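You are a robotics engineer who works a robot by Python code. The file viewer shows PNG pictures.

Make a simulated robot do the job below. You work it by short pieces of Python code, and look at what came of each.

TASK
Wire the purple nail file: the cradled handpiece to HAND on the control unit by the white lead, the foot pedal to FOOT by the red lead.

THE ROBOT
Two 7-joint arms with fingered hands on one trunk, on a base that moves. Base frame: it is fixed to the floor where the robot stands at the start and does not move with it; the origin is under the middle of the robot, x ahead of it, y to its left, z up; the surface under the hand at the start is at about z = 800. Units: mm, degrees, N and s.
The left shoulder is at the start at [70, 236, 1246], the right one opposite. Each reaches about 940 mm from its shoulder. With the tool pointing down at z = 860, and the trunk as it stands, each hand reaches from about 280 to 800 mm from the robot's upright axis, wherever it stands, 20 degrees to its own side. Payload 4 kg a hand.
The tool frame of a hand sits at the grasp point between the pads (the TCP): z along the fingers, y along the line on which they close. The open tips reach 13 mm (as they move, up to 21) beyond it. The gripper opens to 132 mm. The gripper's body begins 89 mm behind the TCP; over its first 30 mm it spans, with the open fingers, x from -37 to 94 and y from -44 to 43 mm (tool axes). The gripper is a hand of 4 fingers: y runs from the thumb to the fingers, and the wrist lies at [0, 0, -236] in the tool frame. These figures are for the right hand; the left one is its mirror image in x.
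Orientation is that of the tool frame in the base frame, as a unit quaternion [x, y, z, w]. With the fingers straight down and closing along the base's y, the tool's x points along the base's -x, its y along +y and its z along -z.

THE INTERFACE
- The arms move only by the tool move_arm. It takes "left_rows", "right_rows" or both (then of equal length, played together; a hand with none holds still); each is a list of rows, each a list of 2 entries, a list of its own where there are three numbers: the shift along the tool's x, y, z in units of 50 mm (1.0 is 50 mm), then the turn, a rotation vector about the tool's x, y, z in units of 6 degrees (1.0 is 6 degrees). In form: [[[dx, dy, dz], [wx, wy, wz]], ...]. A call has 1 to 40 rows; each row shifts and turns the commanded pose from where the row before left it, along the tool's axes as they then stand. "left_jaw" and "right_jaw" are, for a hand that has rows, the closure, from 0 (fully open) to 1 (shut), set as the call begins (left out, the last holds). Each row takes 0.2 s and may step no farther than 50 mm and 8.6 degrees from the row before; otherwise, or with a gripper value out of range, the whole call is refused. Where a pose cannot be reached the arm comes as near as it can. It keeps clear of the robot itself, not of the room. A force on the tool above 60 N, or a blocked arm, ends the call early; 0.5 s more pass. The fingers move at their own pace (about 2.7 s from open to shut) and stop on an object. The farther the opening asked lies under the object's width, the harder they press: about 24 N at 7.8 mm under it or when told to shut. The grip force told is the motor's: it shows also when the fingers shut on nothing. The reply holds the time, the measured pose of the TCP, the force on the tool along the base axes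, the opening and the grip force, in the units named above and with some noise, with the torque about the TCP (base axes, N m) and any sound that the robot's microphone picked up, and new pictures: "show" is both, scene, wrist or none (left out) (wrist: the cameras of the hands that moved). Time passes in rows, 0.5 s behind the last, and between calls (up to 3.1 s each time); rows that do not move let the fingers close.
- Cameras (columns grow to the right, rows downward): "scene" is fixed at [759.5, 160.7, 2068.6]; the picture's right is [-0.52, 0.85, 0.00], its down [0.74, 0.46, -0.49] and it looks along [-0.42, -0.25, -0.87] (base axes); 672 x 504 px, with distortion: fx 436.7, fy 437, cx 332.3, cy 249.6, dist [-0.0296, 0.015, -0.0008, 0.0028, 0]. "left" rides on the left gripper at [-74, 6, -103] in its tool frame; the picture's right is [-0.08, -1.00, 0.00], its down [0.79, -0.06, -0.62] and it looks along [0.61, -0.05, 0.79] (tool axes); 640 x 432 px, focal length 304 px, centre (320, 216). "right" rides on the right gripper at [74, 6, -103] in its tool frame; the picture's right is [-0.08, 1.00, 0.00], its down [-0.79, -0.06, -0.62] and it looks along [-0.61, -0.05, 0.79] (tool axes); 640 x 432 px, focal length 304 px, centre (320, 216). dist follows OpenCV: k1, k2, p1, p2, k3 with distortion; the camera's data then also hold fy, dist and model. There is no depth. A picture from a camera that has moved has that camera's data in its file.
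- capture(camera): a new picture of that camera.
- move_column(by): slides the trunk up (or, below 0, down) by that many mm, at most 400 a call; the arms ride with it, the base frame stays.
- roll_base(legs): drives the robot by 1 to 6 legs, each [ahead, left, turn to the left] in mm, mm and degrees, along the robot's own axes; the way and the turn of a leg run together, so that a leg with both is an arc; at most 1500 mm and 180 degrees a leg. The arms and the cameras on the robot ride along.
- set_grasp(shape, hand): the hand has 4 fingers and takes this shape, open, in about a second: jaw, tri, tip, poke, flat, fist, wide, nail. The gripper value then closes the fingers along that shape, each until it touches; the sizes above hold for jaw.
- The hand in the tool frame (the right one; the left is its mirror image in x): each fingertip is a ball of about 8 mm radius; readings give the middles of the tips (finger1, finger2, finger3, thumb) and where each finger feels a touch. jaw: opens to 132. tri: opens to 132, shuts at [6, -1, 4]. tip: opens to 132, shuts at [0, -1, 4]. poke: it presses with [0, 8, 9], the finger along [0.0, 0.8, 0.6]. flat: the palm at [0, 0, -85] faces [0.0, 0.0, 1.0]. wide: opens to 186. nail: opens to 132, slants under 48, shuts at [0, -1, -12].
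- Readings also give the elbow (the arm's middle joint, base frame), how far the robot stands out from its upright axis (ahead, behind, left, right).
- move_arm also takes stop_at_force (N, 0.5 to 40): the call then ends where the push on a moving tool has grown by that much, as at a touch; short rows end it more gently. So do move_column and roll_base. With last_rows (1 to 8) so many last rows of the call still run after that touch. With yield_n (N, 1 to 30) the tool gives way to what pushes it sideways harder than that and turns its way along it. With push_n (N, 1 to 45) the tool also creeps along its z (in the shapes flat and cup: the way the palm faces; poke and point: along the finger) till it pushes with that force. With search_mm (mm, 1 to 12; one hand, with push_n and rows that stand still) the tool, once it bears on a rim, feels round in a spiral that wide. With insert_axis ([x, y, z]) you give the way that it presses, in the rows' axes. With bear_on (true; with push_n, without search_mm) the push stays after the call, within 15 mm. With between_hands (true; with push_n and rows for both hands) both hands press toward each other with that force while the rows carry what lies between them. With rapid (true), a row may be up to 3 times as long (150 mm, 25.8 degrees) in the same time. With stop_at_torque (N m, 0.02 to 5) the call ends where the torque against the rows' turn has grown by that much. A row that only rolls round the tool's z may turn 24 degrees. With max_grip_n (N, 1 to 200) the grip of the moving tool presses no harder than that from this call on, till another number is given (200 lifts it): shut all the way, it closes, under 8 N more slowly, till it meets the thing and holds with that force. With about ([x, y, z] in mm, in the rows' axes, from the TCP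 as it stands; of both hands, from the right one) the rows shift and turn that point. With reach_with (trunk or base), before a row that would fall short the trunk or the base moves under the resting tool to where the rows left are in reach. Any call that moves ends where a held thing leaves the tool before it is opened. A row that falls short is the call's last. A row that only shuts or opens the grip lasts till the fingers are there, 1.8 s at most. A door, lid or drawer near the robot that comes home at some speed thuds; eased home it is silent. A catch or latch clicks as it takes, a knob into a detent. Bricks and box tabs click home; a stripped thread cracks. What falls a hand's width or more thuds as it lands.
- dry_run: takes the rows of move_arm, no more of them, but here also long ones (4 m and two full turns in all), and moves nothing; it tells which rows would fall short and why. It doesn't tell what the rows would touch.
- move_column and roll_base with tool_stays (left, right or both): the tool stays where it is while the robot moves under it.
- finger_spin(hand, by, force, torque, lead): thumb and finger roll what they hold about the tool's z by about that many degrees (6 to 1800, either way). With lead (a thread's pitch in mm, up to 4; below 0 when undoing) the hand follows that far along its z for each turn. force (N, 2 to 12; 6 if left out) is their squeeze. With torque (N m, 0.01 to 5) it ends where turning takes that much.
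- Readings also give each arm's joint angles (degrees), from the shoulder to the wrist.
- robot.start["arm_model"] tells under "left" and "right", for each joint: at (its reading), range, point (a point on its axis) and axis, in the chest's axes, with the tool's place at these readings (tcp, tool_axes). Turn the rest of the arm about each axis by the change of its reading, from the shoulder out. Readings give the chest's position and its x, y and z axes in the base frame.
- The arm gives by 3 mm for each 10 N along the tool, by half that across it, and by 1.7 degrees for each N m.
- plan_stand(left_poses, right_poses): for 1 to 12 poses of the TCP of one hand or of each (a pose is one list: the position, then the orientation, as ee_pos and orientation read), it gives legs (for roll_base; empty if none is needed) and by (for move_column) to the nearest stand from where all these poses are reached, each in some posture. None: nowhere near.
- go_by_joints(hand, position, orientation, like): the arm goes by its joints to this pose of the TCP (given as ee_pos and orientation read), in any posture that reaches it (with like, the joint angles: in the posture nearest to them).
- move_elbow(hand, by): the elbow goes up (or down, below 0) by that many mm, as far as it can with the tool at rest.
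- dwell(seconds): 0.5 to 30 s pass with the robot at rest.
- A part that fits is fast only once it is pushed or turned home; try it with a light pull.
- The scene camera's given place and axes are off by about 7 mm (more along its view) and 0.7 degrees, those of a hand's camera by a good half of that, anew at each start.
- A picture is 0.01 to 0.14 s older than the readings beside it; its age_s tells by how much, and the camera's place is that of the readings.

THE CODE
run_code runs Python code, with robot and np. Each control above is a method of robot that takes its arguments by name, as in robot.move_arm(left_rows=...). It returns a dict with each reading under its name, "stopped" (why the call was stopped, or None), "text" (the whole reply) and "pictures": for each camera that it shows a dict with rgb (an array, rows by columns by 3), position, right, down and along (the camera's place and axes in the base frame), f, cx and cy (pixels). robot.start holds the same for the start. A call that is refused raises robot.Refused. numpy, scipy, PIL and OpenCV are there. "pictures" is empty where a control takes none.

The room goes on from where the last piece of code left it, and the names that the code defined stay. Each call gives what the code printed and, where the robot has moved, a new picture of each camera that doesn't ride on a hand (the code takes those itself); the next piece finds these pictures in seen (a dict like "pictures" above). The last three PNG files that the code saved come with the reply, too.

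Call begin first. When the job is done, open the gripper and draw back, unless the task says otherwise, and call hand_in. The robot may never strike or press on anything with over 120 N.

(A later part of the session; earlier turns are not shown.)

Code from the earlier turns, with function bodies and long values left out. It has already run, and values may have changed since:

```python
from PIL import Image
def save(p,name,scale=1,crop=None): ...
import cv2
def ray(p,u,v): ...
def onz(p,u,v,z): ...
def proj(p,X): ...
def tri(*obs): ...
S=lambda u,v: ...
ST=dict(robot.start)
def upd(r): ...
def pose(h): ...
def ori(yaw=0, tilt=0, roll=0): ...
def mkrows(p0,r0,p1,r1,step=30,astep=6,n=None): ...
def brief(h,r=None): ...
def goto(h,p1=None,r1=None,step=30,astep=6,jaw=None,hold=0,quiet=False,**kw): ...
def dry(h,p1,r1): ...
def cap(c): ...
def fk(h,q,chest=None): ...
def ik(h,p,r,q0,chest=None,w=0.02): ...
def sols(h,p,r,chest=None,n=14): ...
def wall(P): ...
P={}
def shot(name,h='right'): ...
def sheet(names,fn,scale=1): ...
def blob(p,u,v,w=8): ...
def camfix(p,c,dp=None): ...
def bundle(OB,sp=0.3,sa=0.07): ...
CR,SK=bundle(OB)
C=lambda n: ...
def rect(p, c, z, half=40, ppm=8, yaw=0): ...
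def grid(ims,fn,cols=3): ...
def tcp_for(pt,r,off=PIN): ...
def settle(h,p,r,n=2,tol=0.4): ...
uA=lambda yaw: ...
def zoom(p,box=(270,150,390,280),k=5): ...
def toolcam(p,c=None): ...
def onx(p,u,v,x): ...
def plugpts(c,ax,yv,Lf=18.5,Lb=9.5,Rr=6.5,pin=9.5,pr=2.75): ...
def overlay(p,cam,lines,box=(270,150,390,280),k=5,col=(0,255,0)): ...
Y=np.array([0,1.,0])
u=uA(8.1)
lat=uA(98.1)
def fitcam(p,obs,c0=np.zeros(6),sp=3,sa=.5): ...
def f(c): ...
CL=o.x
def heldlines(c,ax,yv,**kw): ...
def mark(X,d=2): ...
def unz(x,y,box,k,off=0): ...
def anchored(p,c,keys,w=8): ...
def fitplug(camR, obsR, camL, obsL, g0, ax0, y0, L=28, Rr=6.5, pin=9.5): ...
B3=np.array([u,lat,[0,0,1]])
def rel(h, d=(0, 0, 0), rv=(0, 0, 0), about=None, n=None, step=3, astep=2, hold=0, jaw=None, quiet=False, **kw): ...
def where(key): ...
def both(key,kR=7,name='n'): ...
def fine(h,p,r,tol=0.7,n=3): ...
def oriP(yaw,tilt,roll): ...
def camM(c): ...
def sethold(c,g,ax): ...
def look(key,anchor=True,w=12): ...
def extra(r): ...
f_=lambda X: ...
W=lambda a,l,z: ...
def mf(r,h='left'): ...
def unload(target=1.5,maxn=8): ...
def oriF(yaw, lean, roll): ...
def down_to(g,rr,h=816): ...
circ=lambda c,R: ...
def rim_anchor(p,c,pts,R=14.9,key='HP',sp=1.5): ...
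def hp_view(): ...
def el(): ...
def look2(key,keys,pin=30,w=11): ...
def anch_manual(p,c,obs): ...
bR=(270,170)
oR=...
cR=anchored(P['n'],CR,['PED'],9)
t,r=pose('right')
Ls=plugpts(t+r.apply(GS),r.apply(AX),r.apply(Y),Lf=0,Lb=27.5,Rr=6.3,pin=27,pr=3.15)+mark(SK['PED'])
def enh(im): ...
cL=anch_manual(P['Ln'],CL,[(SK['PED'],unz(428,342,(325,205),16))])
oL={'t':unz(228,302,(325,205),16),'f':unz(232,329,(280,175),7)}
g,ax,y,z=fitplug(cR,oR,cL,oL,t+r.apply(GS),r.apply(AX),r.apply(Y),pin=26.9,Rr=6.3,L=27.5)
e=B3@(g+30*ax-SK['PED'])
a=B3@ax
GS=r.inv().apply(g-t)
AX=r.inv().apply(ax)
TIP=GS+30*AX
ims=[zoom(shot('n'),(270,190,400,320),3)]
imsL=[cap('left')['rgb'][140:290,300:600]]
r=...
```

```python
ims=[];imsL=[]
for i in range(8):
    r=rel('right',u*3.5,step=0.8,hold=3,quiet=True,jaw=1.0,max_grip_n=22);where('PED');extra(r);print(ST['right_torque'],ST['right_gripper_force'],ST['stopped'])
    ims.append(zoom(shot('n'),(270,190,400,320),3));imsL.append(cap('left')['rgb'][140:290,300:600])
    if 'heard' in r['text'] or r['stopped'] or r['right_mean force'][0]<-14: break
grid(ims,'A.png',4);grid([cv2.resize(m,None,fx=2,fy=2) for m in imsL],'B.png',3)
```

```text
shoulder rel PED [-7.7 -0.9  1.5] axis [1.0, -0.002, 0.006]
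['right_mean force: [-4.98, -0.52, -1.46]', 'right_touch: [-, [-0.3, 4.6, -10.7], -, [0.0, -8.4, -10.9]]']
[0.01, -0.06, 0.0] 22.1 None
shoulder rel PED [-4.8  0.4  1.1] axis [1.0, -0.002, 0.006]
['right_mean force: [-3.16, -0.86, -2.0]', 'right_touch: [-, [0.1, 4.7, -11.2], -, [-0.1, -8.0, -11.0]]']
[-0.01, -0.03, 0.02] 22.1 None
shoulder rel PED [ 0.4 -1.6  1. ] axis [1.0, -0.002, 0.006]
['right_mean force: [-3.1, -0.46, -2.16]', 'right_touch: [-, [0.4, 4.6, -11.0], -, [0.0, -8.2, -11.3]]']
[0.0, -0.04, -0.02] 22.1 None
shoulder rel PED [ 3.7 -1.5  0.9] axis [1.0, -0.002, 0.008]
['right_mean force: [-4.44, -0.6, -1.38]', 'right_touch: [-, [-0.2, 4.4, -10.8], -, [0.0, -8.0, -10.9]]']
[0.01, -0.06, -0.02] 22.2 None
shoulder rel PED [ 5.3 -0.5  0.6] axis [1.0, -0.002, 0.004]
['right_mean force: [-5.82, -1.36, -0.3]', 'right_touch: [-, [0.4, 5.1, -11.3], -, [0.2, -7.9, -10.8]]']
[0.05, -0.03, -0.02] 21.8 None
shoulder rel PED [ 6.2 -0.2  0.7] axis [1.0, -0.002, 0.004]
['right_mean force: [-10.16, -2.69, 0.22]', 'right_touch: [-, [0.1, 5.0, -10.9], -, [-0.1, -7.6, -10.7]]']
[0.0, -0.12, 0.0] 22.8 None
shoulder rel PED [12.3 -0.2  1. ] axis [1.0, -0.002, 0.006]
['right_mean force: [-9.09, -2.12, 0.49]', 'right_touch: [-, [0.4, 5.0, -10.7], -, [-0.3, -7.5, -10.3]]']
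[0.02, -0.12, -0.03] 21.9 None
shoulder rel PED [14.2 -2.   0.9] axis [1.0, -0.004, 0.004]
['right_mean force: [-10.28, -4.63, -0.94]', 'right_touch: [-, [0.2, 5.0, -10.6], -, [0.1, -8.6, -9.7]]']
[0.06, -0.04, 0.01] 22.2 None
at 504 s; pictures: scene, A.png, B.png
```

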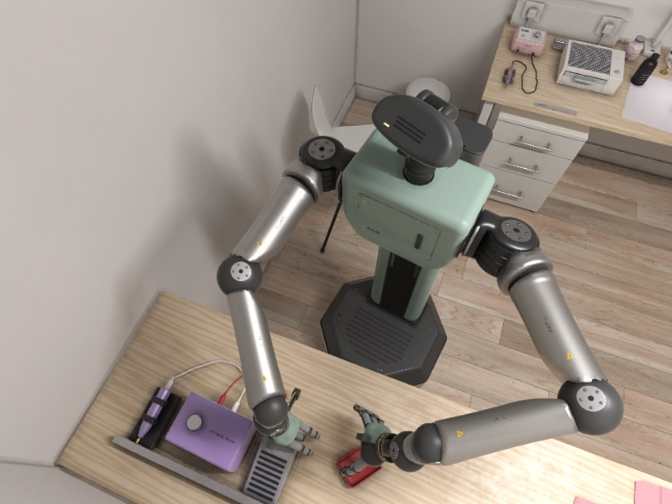

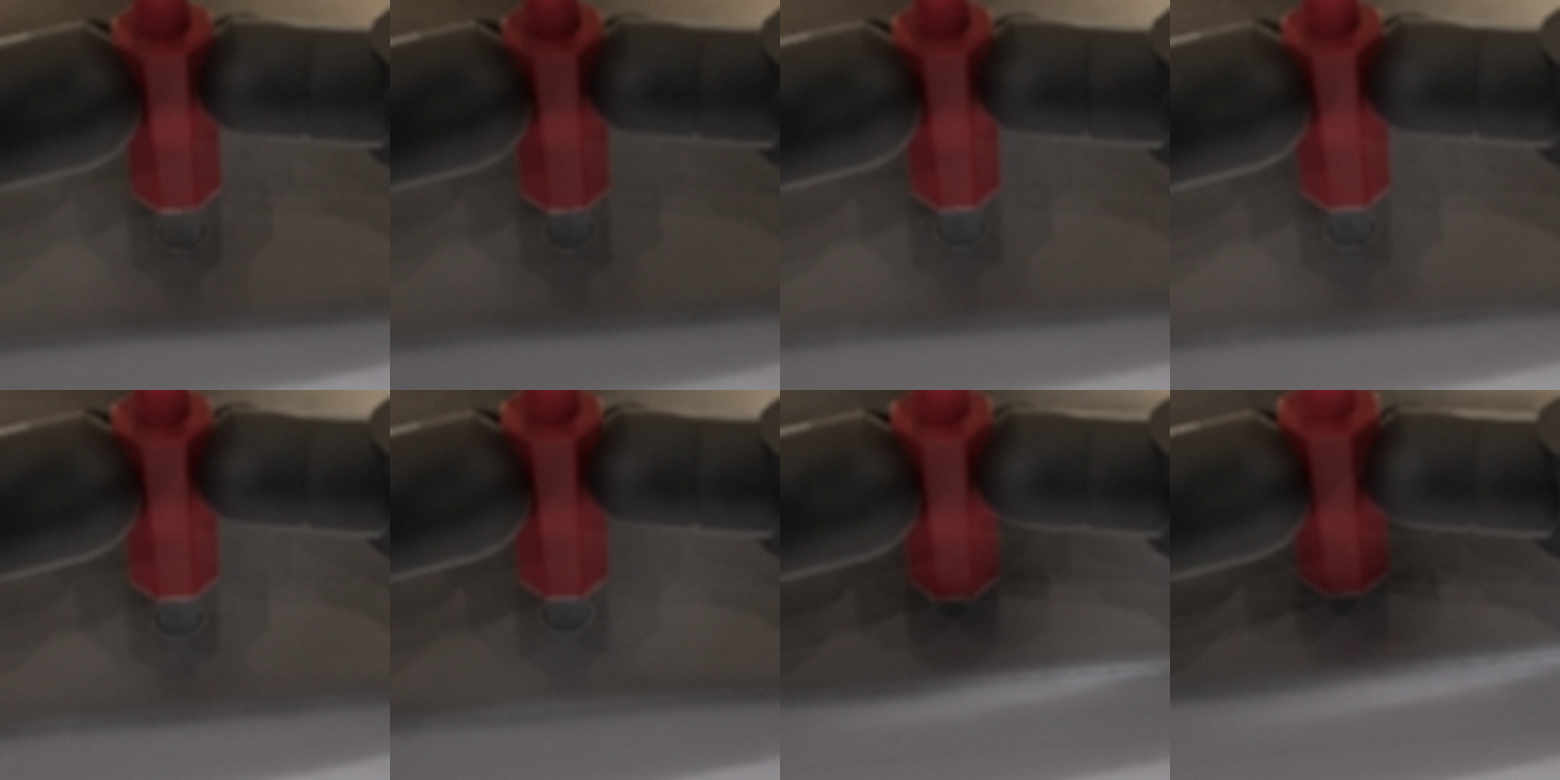

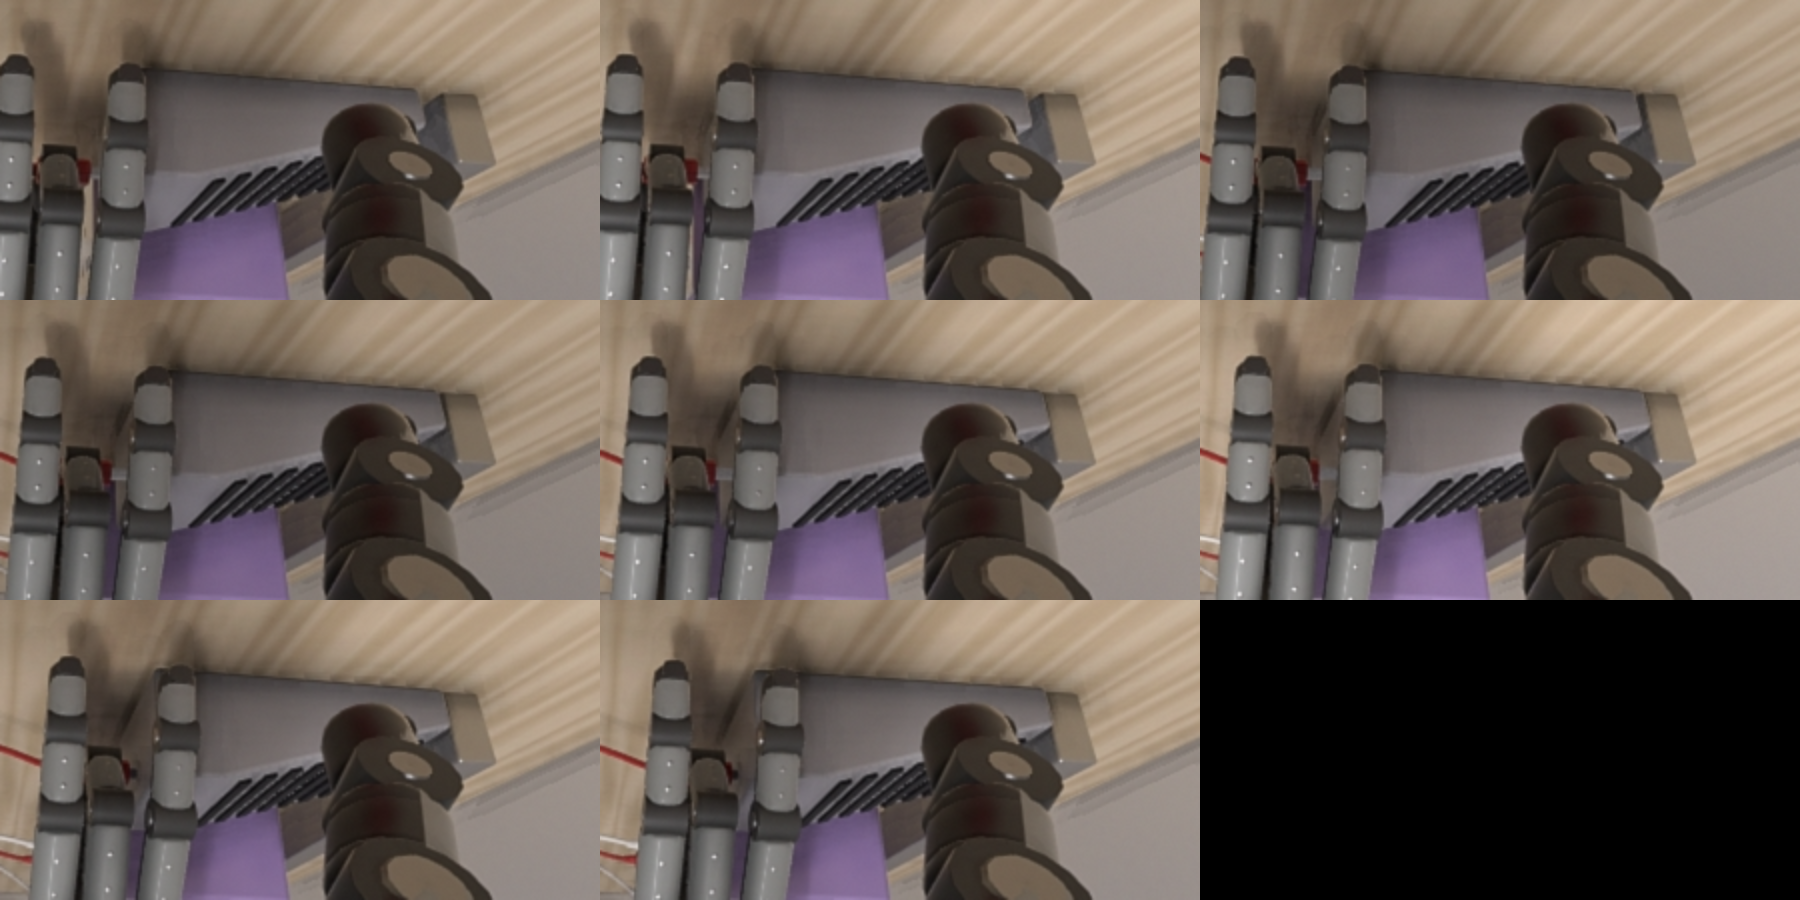

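```python
ims=[]
for i in range(6):
    r=rel('right',u*2.2-lat*(0.7 if i==0 else 0),step=0.7,hold=3,quiet=True);where('PED');extra(r);print(ST['right_torque'],ST['right_gripper_force'],ST['stopped'])
    ims.append(zoom(shot('n'),(270,190,400,320),3))
    if r['stopped'] or r['right_mean force'][0]<-16: break
grid(ims,'A.png',3)
```

```text
shoulder rel PED [16.2 -3.2 -0. ] axis [1.0, -0.002, 0.006]
['right_mean force: [-10.51, -5.29, 0.64]', 'right_touch: [-, [0.1, 6.4, -11.2], -, [-0.1, -8.2, -11.5]]']
[0.07, -0.1, -0.04] 21.7 None
shoulder rel PED [18.7 -1.4  0.2] axis [1.0, -0.004, 0.004]
['right_mean force: [-10.83, -3.95, -0.29]', 'right_touch: [-, [0.1, 4.9, -9.6], -, [0.2, -7.9, -11.3]]', 'heard: snap']
[0.03, -0.13, -0.01] 21.8 None
shoulder rel PED [19.1 -1.6  0. ] axis [1.0, -0.004, 0.004]
['right_mean force: [-12.76, -4.77, -0.09]', 'right_touch: [-, [0.3, 5.8, -10.7], -, [-0.3, -7.8, -10.9]]']
[0.06, -0.14, -0.02] 21.8 None
shoulder rel PED [20.2 -2.8  0.5] axis [1.0, -0.004, 0.004]
['right_mean force: [-17.38, -6.28, 0.16]', 'right_touch: [-, [-0.5, 4.4, -9.9], -, [0.2, -8.1, -10.0]]']
[0.07, -0.19, -0.06] 22.1 None
at 510 s; pictures: scene, A.png
```

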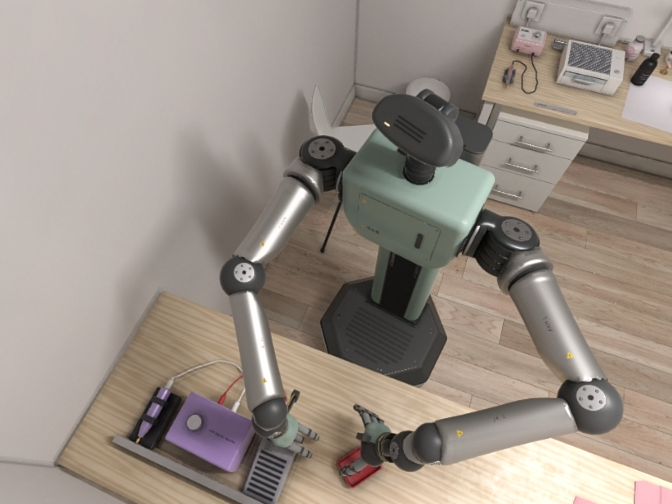

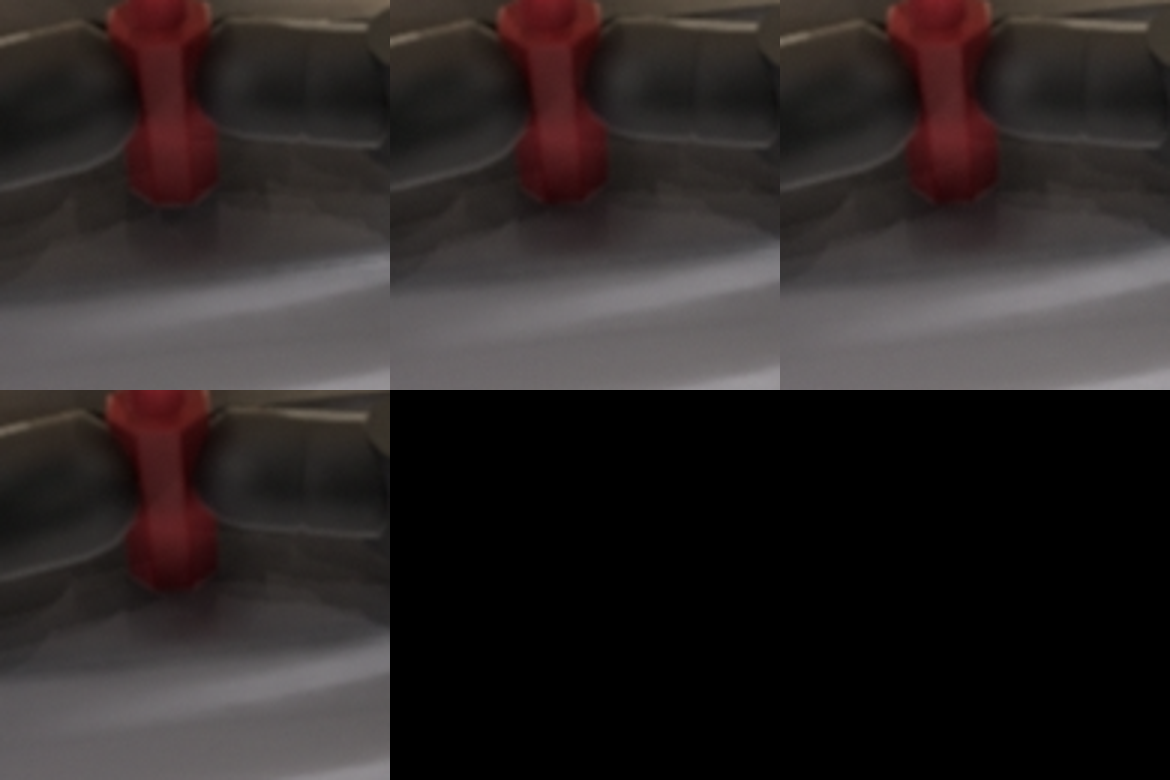

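```python
unload(1.5)
ims=[zoom(shot('n'),(270,170,400,300),4)]
rel('right',u*0.5,n=2)
r=rel('right',[0,0,0],n=5,jaw=0.85);extra(r)
ims.append(zoom(shot('n'),(270,170,400,300),4))
rel('right',-lat*1.0+[0,0,2],n=2,stop_at_force=3)
rel('right',[0,0,28],step=4,stop_at_force=3)
ims.append(zoom(shot('n'),(270,140,400,270),4))
rel('right',-u*30+[0,0,70],step=12,stop_at_force=4)
grid(ims,'A.png',3);save(shot('Lv','left'),'l.png',5,(230,160,470,320))
```

```text
back 4.0 [-8.18, -3.65, 0.45] None
back 3.3 [-2.12, -2.92, -2.1] None
back 1.3 [0.85, -1.24, -2.7] None
back 0.7 [3.13, -0.9, -1.47] None
right t 516.6 pos [709.2 -36.2 833.3] yaw,tilt,roll [ 8.3 -0.4  2.8] F [4.0, -1.2, -2.0] T [-0.01, 0.02, 0.04] open 4.9 grip 22.4 stopped None
right t 519.1 pos [709.1 -34.5 833.3] yaw,tilt,roll [ 8.3 -0.4  2.8] F [0.0, 0.4, 0.4] T [0.04, 0.03, -0.01] open 20.2 grip 0.0 stopped None
['right_mean force: [0.86, -0.26, -0.13]']
right t 519.8 pos [708.7 -37.  834.7] yaw,tilt,roll [ 8.3 -0.4  2.8] F [0.4, 0.2, 0.1] T [-0.01, 0.0, -0.04] open 20.2 grip 0.1 stopped None
right t 521.9 pos [708.6 -36.5 863.8] yaw,tilt,roll [ 8.3 -0.4  2.8] F [-0.3, -0.4, 0.7] T [0.01, -0.01, 0.01] open 20.2 grip 0.0 stopped None
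right t 525.4 pos [678.3 -38.4 933.6] yaw,tilt,roll [ 8.5 -0.6  2.6] F [-0.3, 0.3, -0.5] T [0.0, -0.04, 0.02] open 20.2 grip 0.0 stopped None
at 525 s; pictures: scene, A.png, l.png
```

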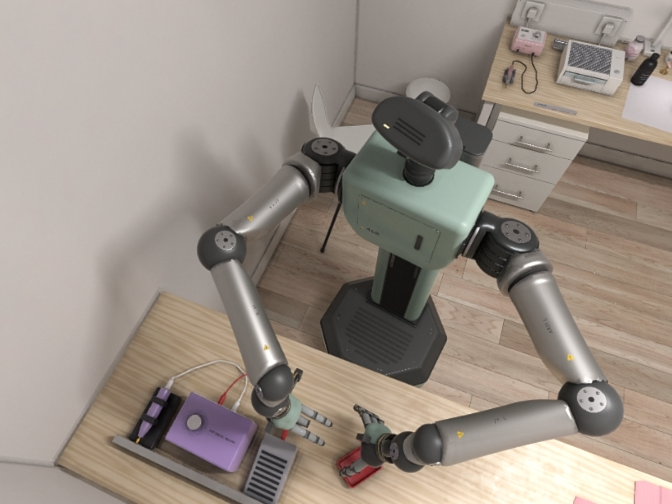

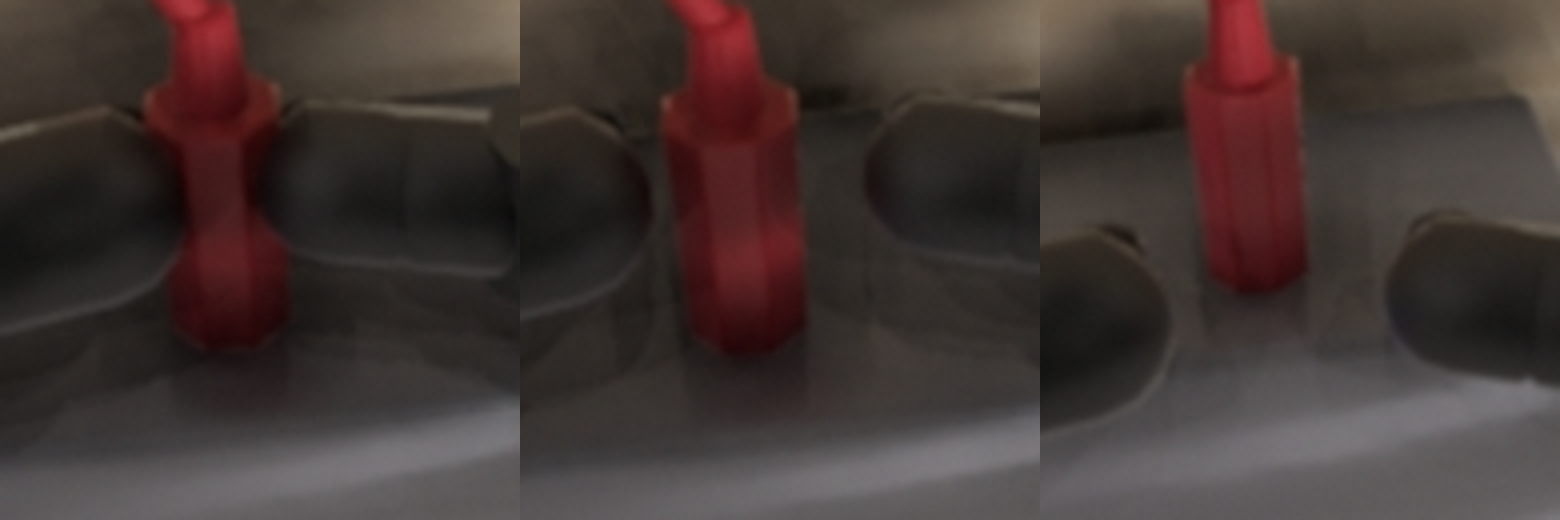

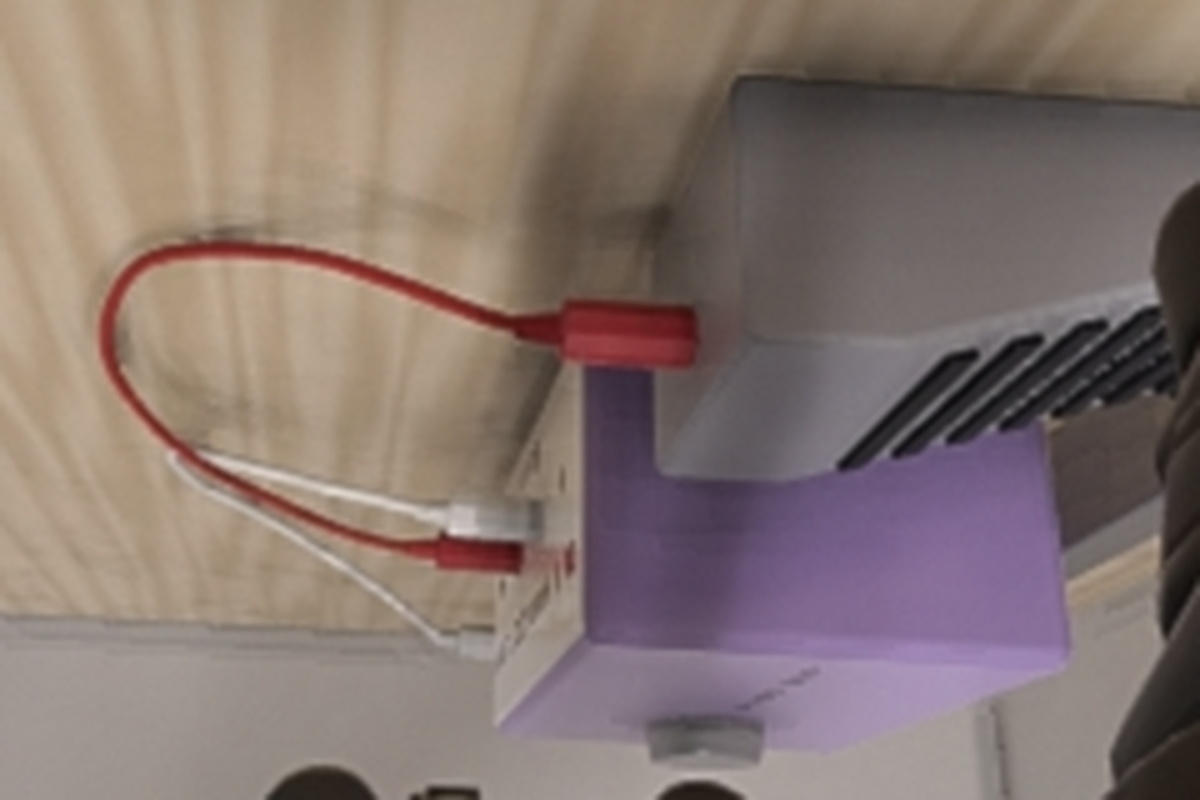

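```python
goto('left',[560,300,1060],None,step=25)
goto('right',[765,-45,935],ori(8,0),step=15,jaw=0,hold=8);shot('z1')
goto('right',[782,-207,940],ori(8,0),step=20,hold=1);shot('z2')
goto('right',[795,-375,945],ori(8,0),step=20,hold=1);shot('z3');el()
def crop_at(n,X,h=55,k=5):
    a=proj(C(n),X).astype(int);a=np.clip(a,[h,h],[640-h,432-h]);return zoom(P[n],(a[0]-h,a[1]-h,a[0]+h,a[1]+h),k)
grid([crop_at('z1',SK['PED']+u*8),crop_at('z2',(SK['HAND']+SK['FOOT'])/2-u*10),crop_at('z3',SK['HP']+u*5)],'A.png',3)
goto('right',[610,-200,1040],ori(8,10),step=20,hold=2);shot('z4')
Image.fromarray(P['z4']['rgb']).rotate(180).resize((1280,864),Image.LANCZOS).save('r.png')
```

```text
left t 527.9 pos [ 557.6  302.9 1059.2] yaw,tilt,roll [100.  -28.    0.1] F [-0.1, 0.9, 0.8] T [0.0, -0.04, 0.0] open 131.1 grip 0.0 stopped None
right t 531.5 pos [766.1 -48.  935.4] yaw,tilt,roll [8.  0.  0.3] F [-0.4, -0.3, 0.3] T [-0.01, -0.02, 0.02] open 131.4 grip 0.1 stopped None
right t 533.8 pos [ 781.5 -206.2  940.8] yaw,tilt,roll [8.  0.  0.3] F [-0.2, 0.3, 0.2] T [-0.04, -0.01, 0.02] open 131.4 grip 0.0 stopped None
right t 536.3 pos [ 795.4 -377.7  945. ] yaw,tilt,roll [ 8.   0.1 -0.4] F [0.0, 0.3, -0.2] T [0.0, 0.01, 0.0] open 131.4 grip 0.0 stopped None
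elbow [494.7, -340.5, 1295.8] wall 270 [102.1, 19.7, -138.2, 37.2, -69.8, 41.2, 12.7]
right t 540.3 pos [ 610.3 -197.6 1042.2] yaw,tilt,roll [ 7.7  9.6 -0.3] F [-0.6, -0.1, 0.8] T [-0.01, 0.03, -0.01] open 131.4 grip 0.1 stopped None
at 540 s; pictures: scene, A.png, r.png
```

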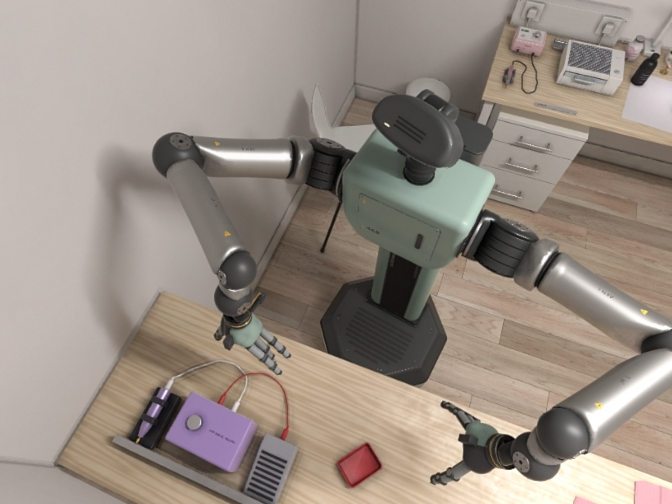

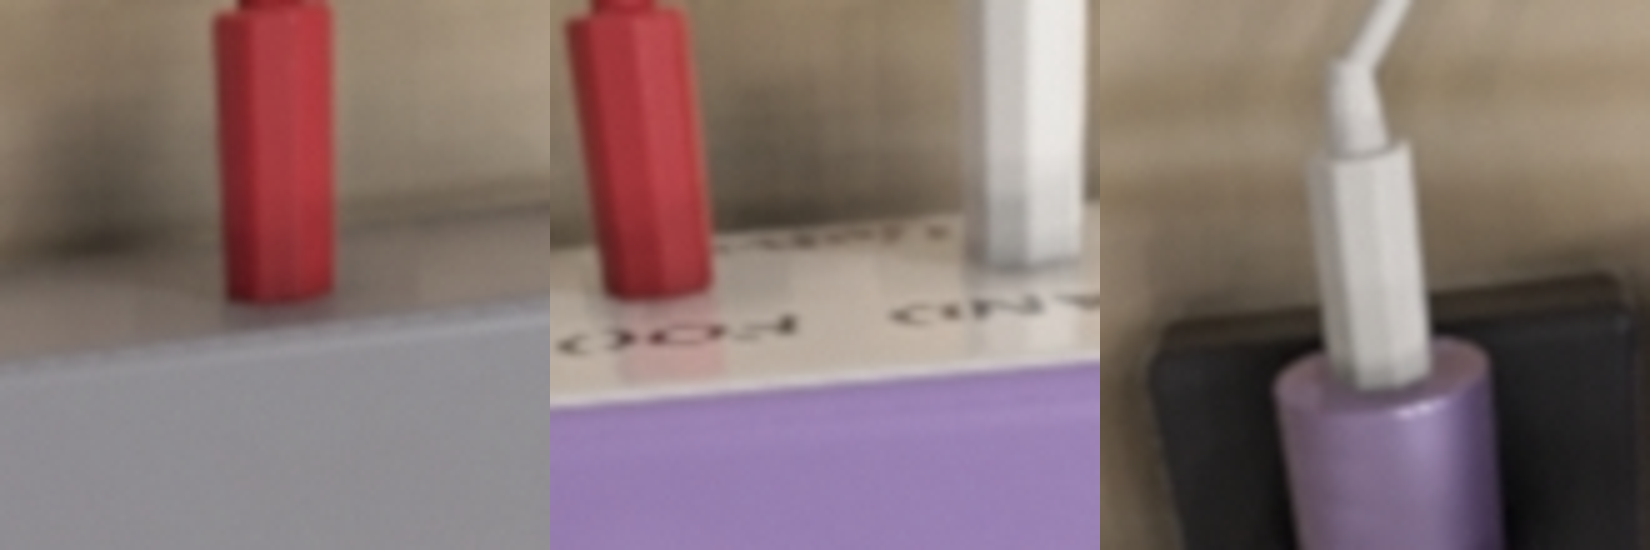

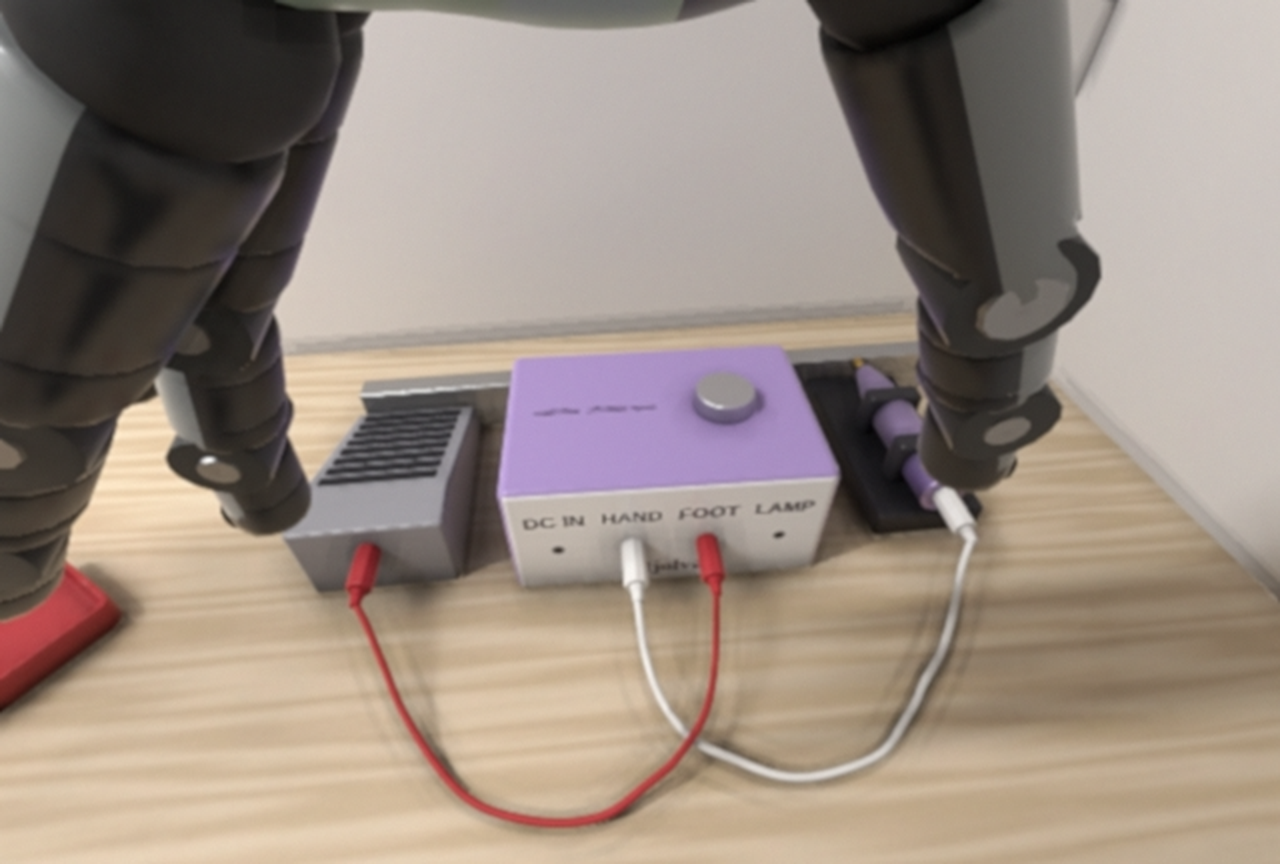

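Request:
hand_in()

```text
Handed in.
```

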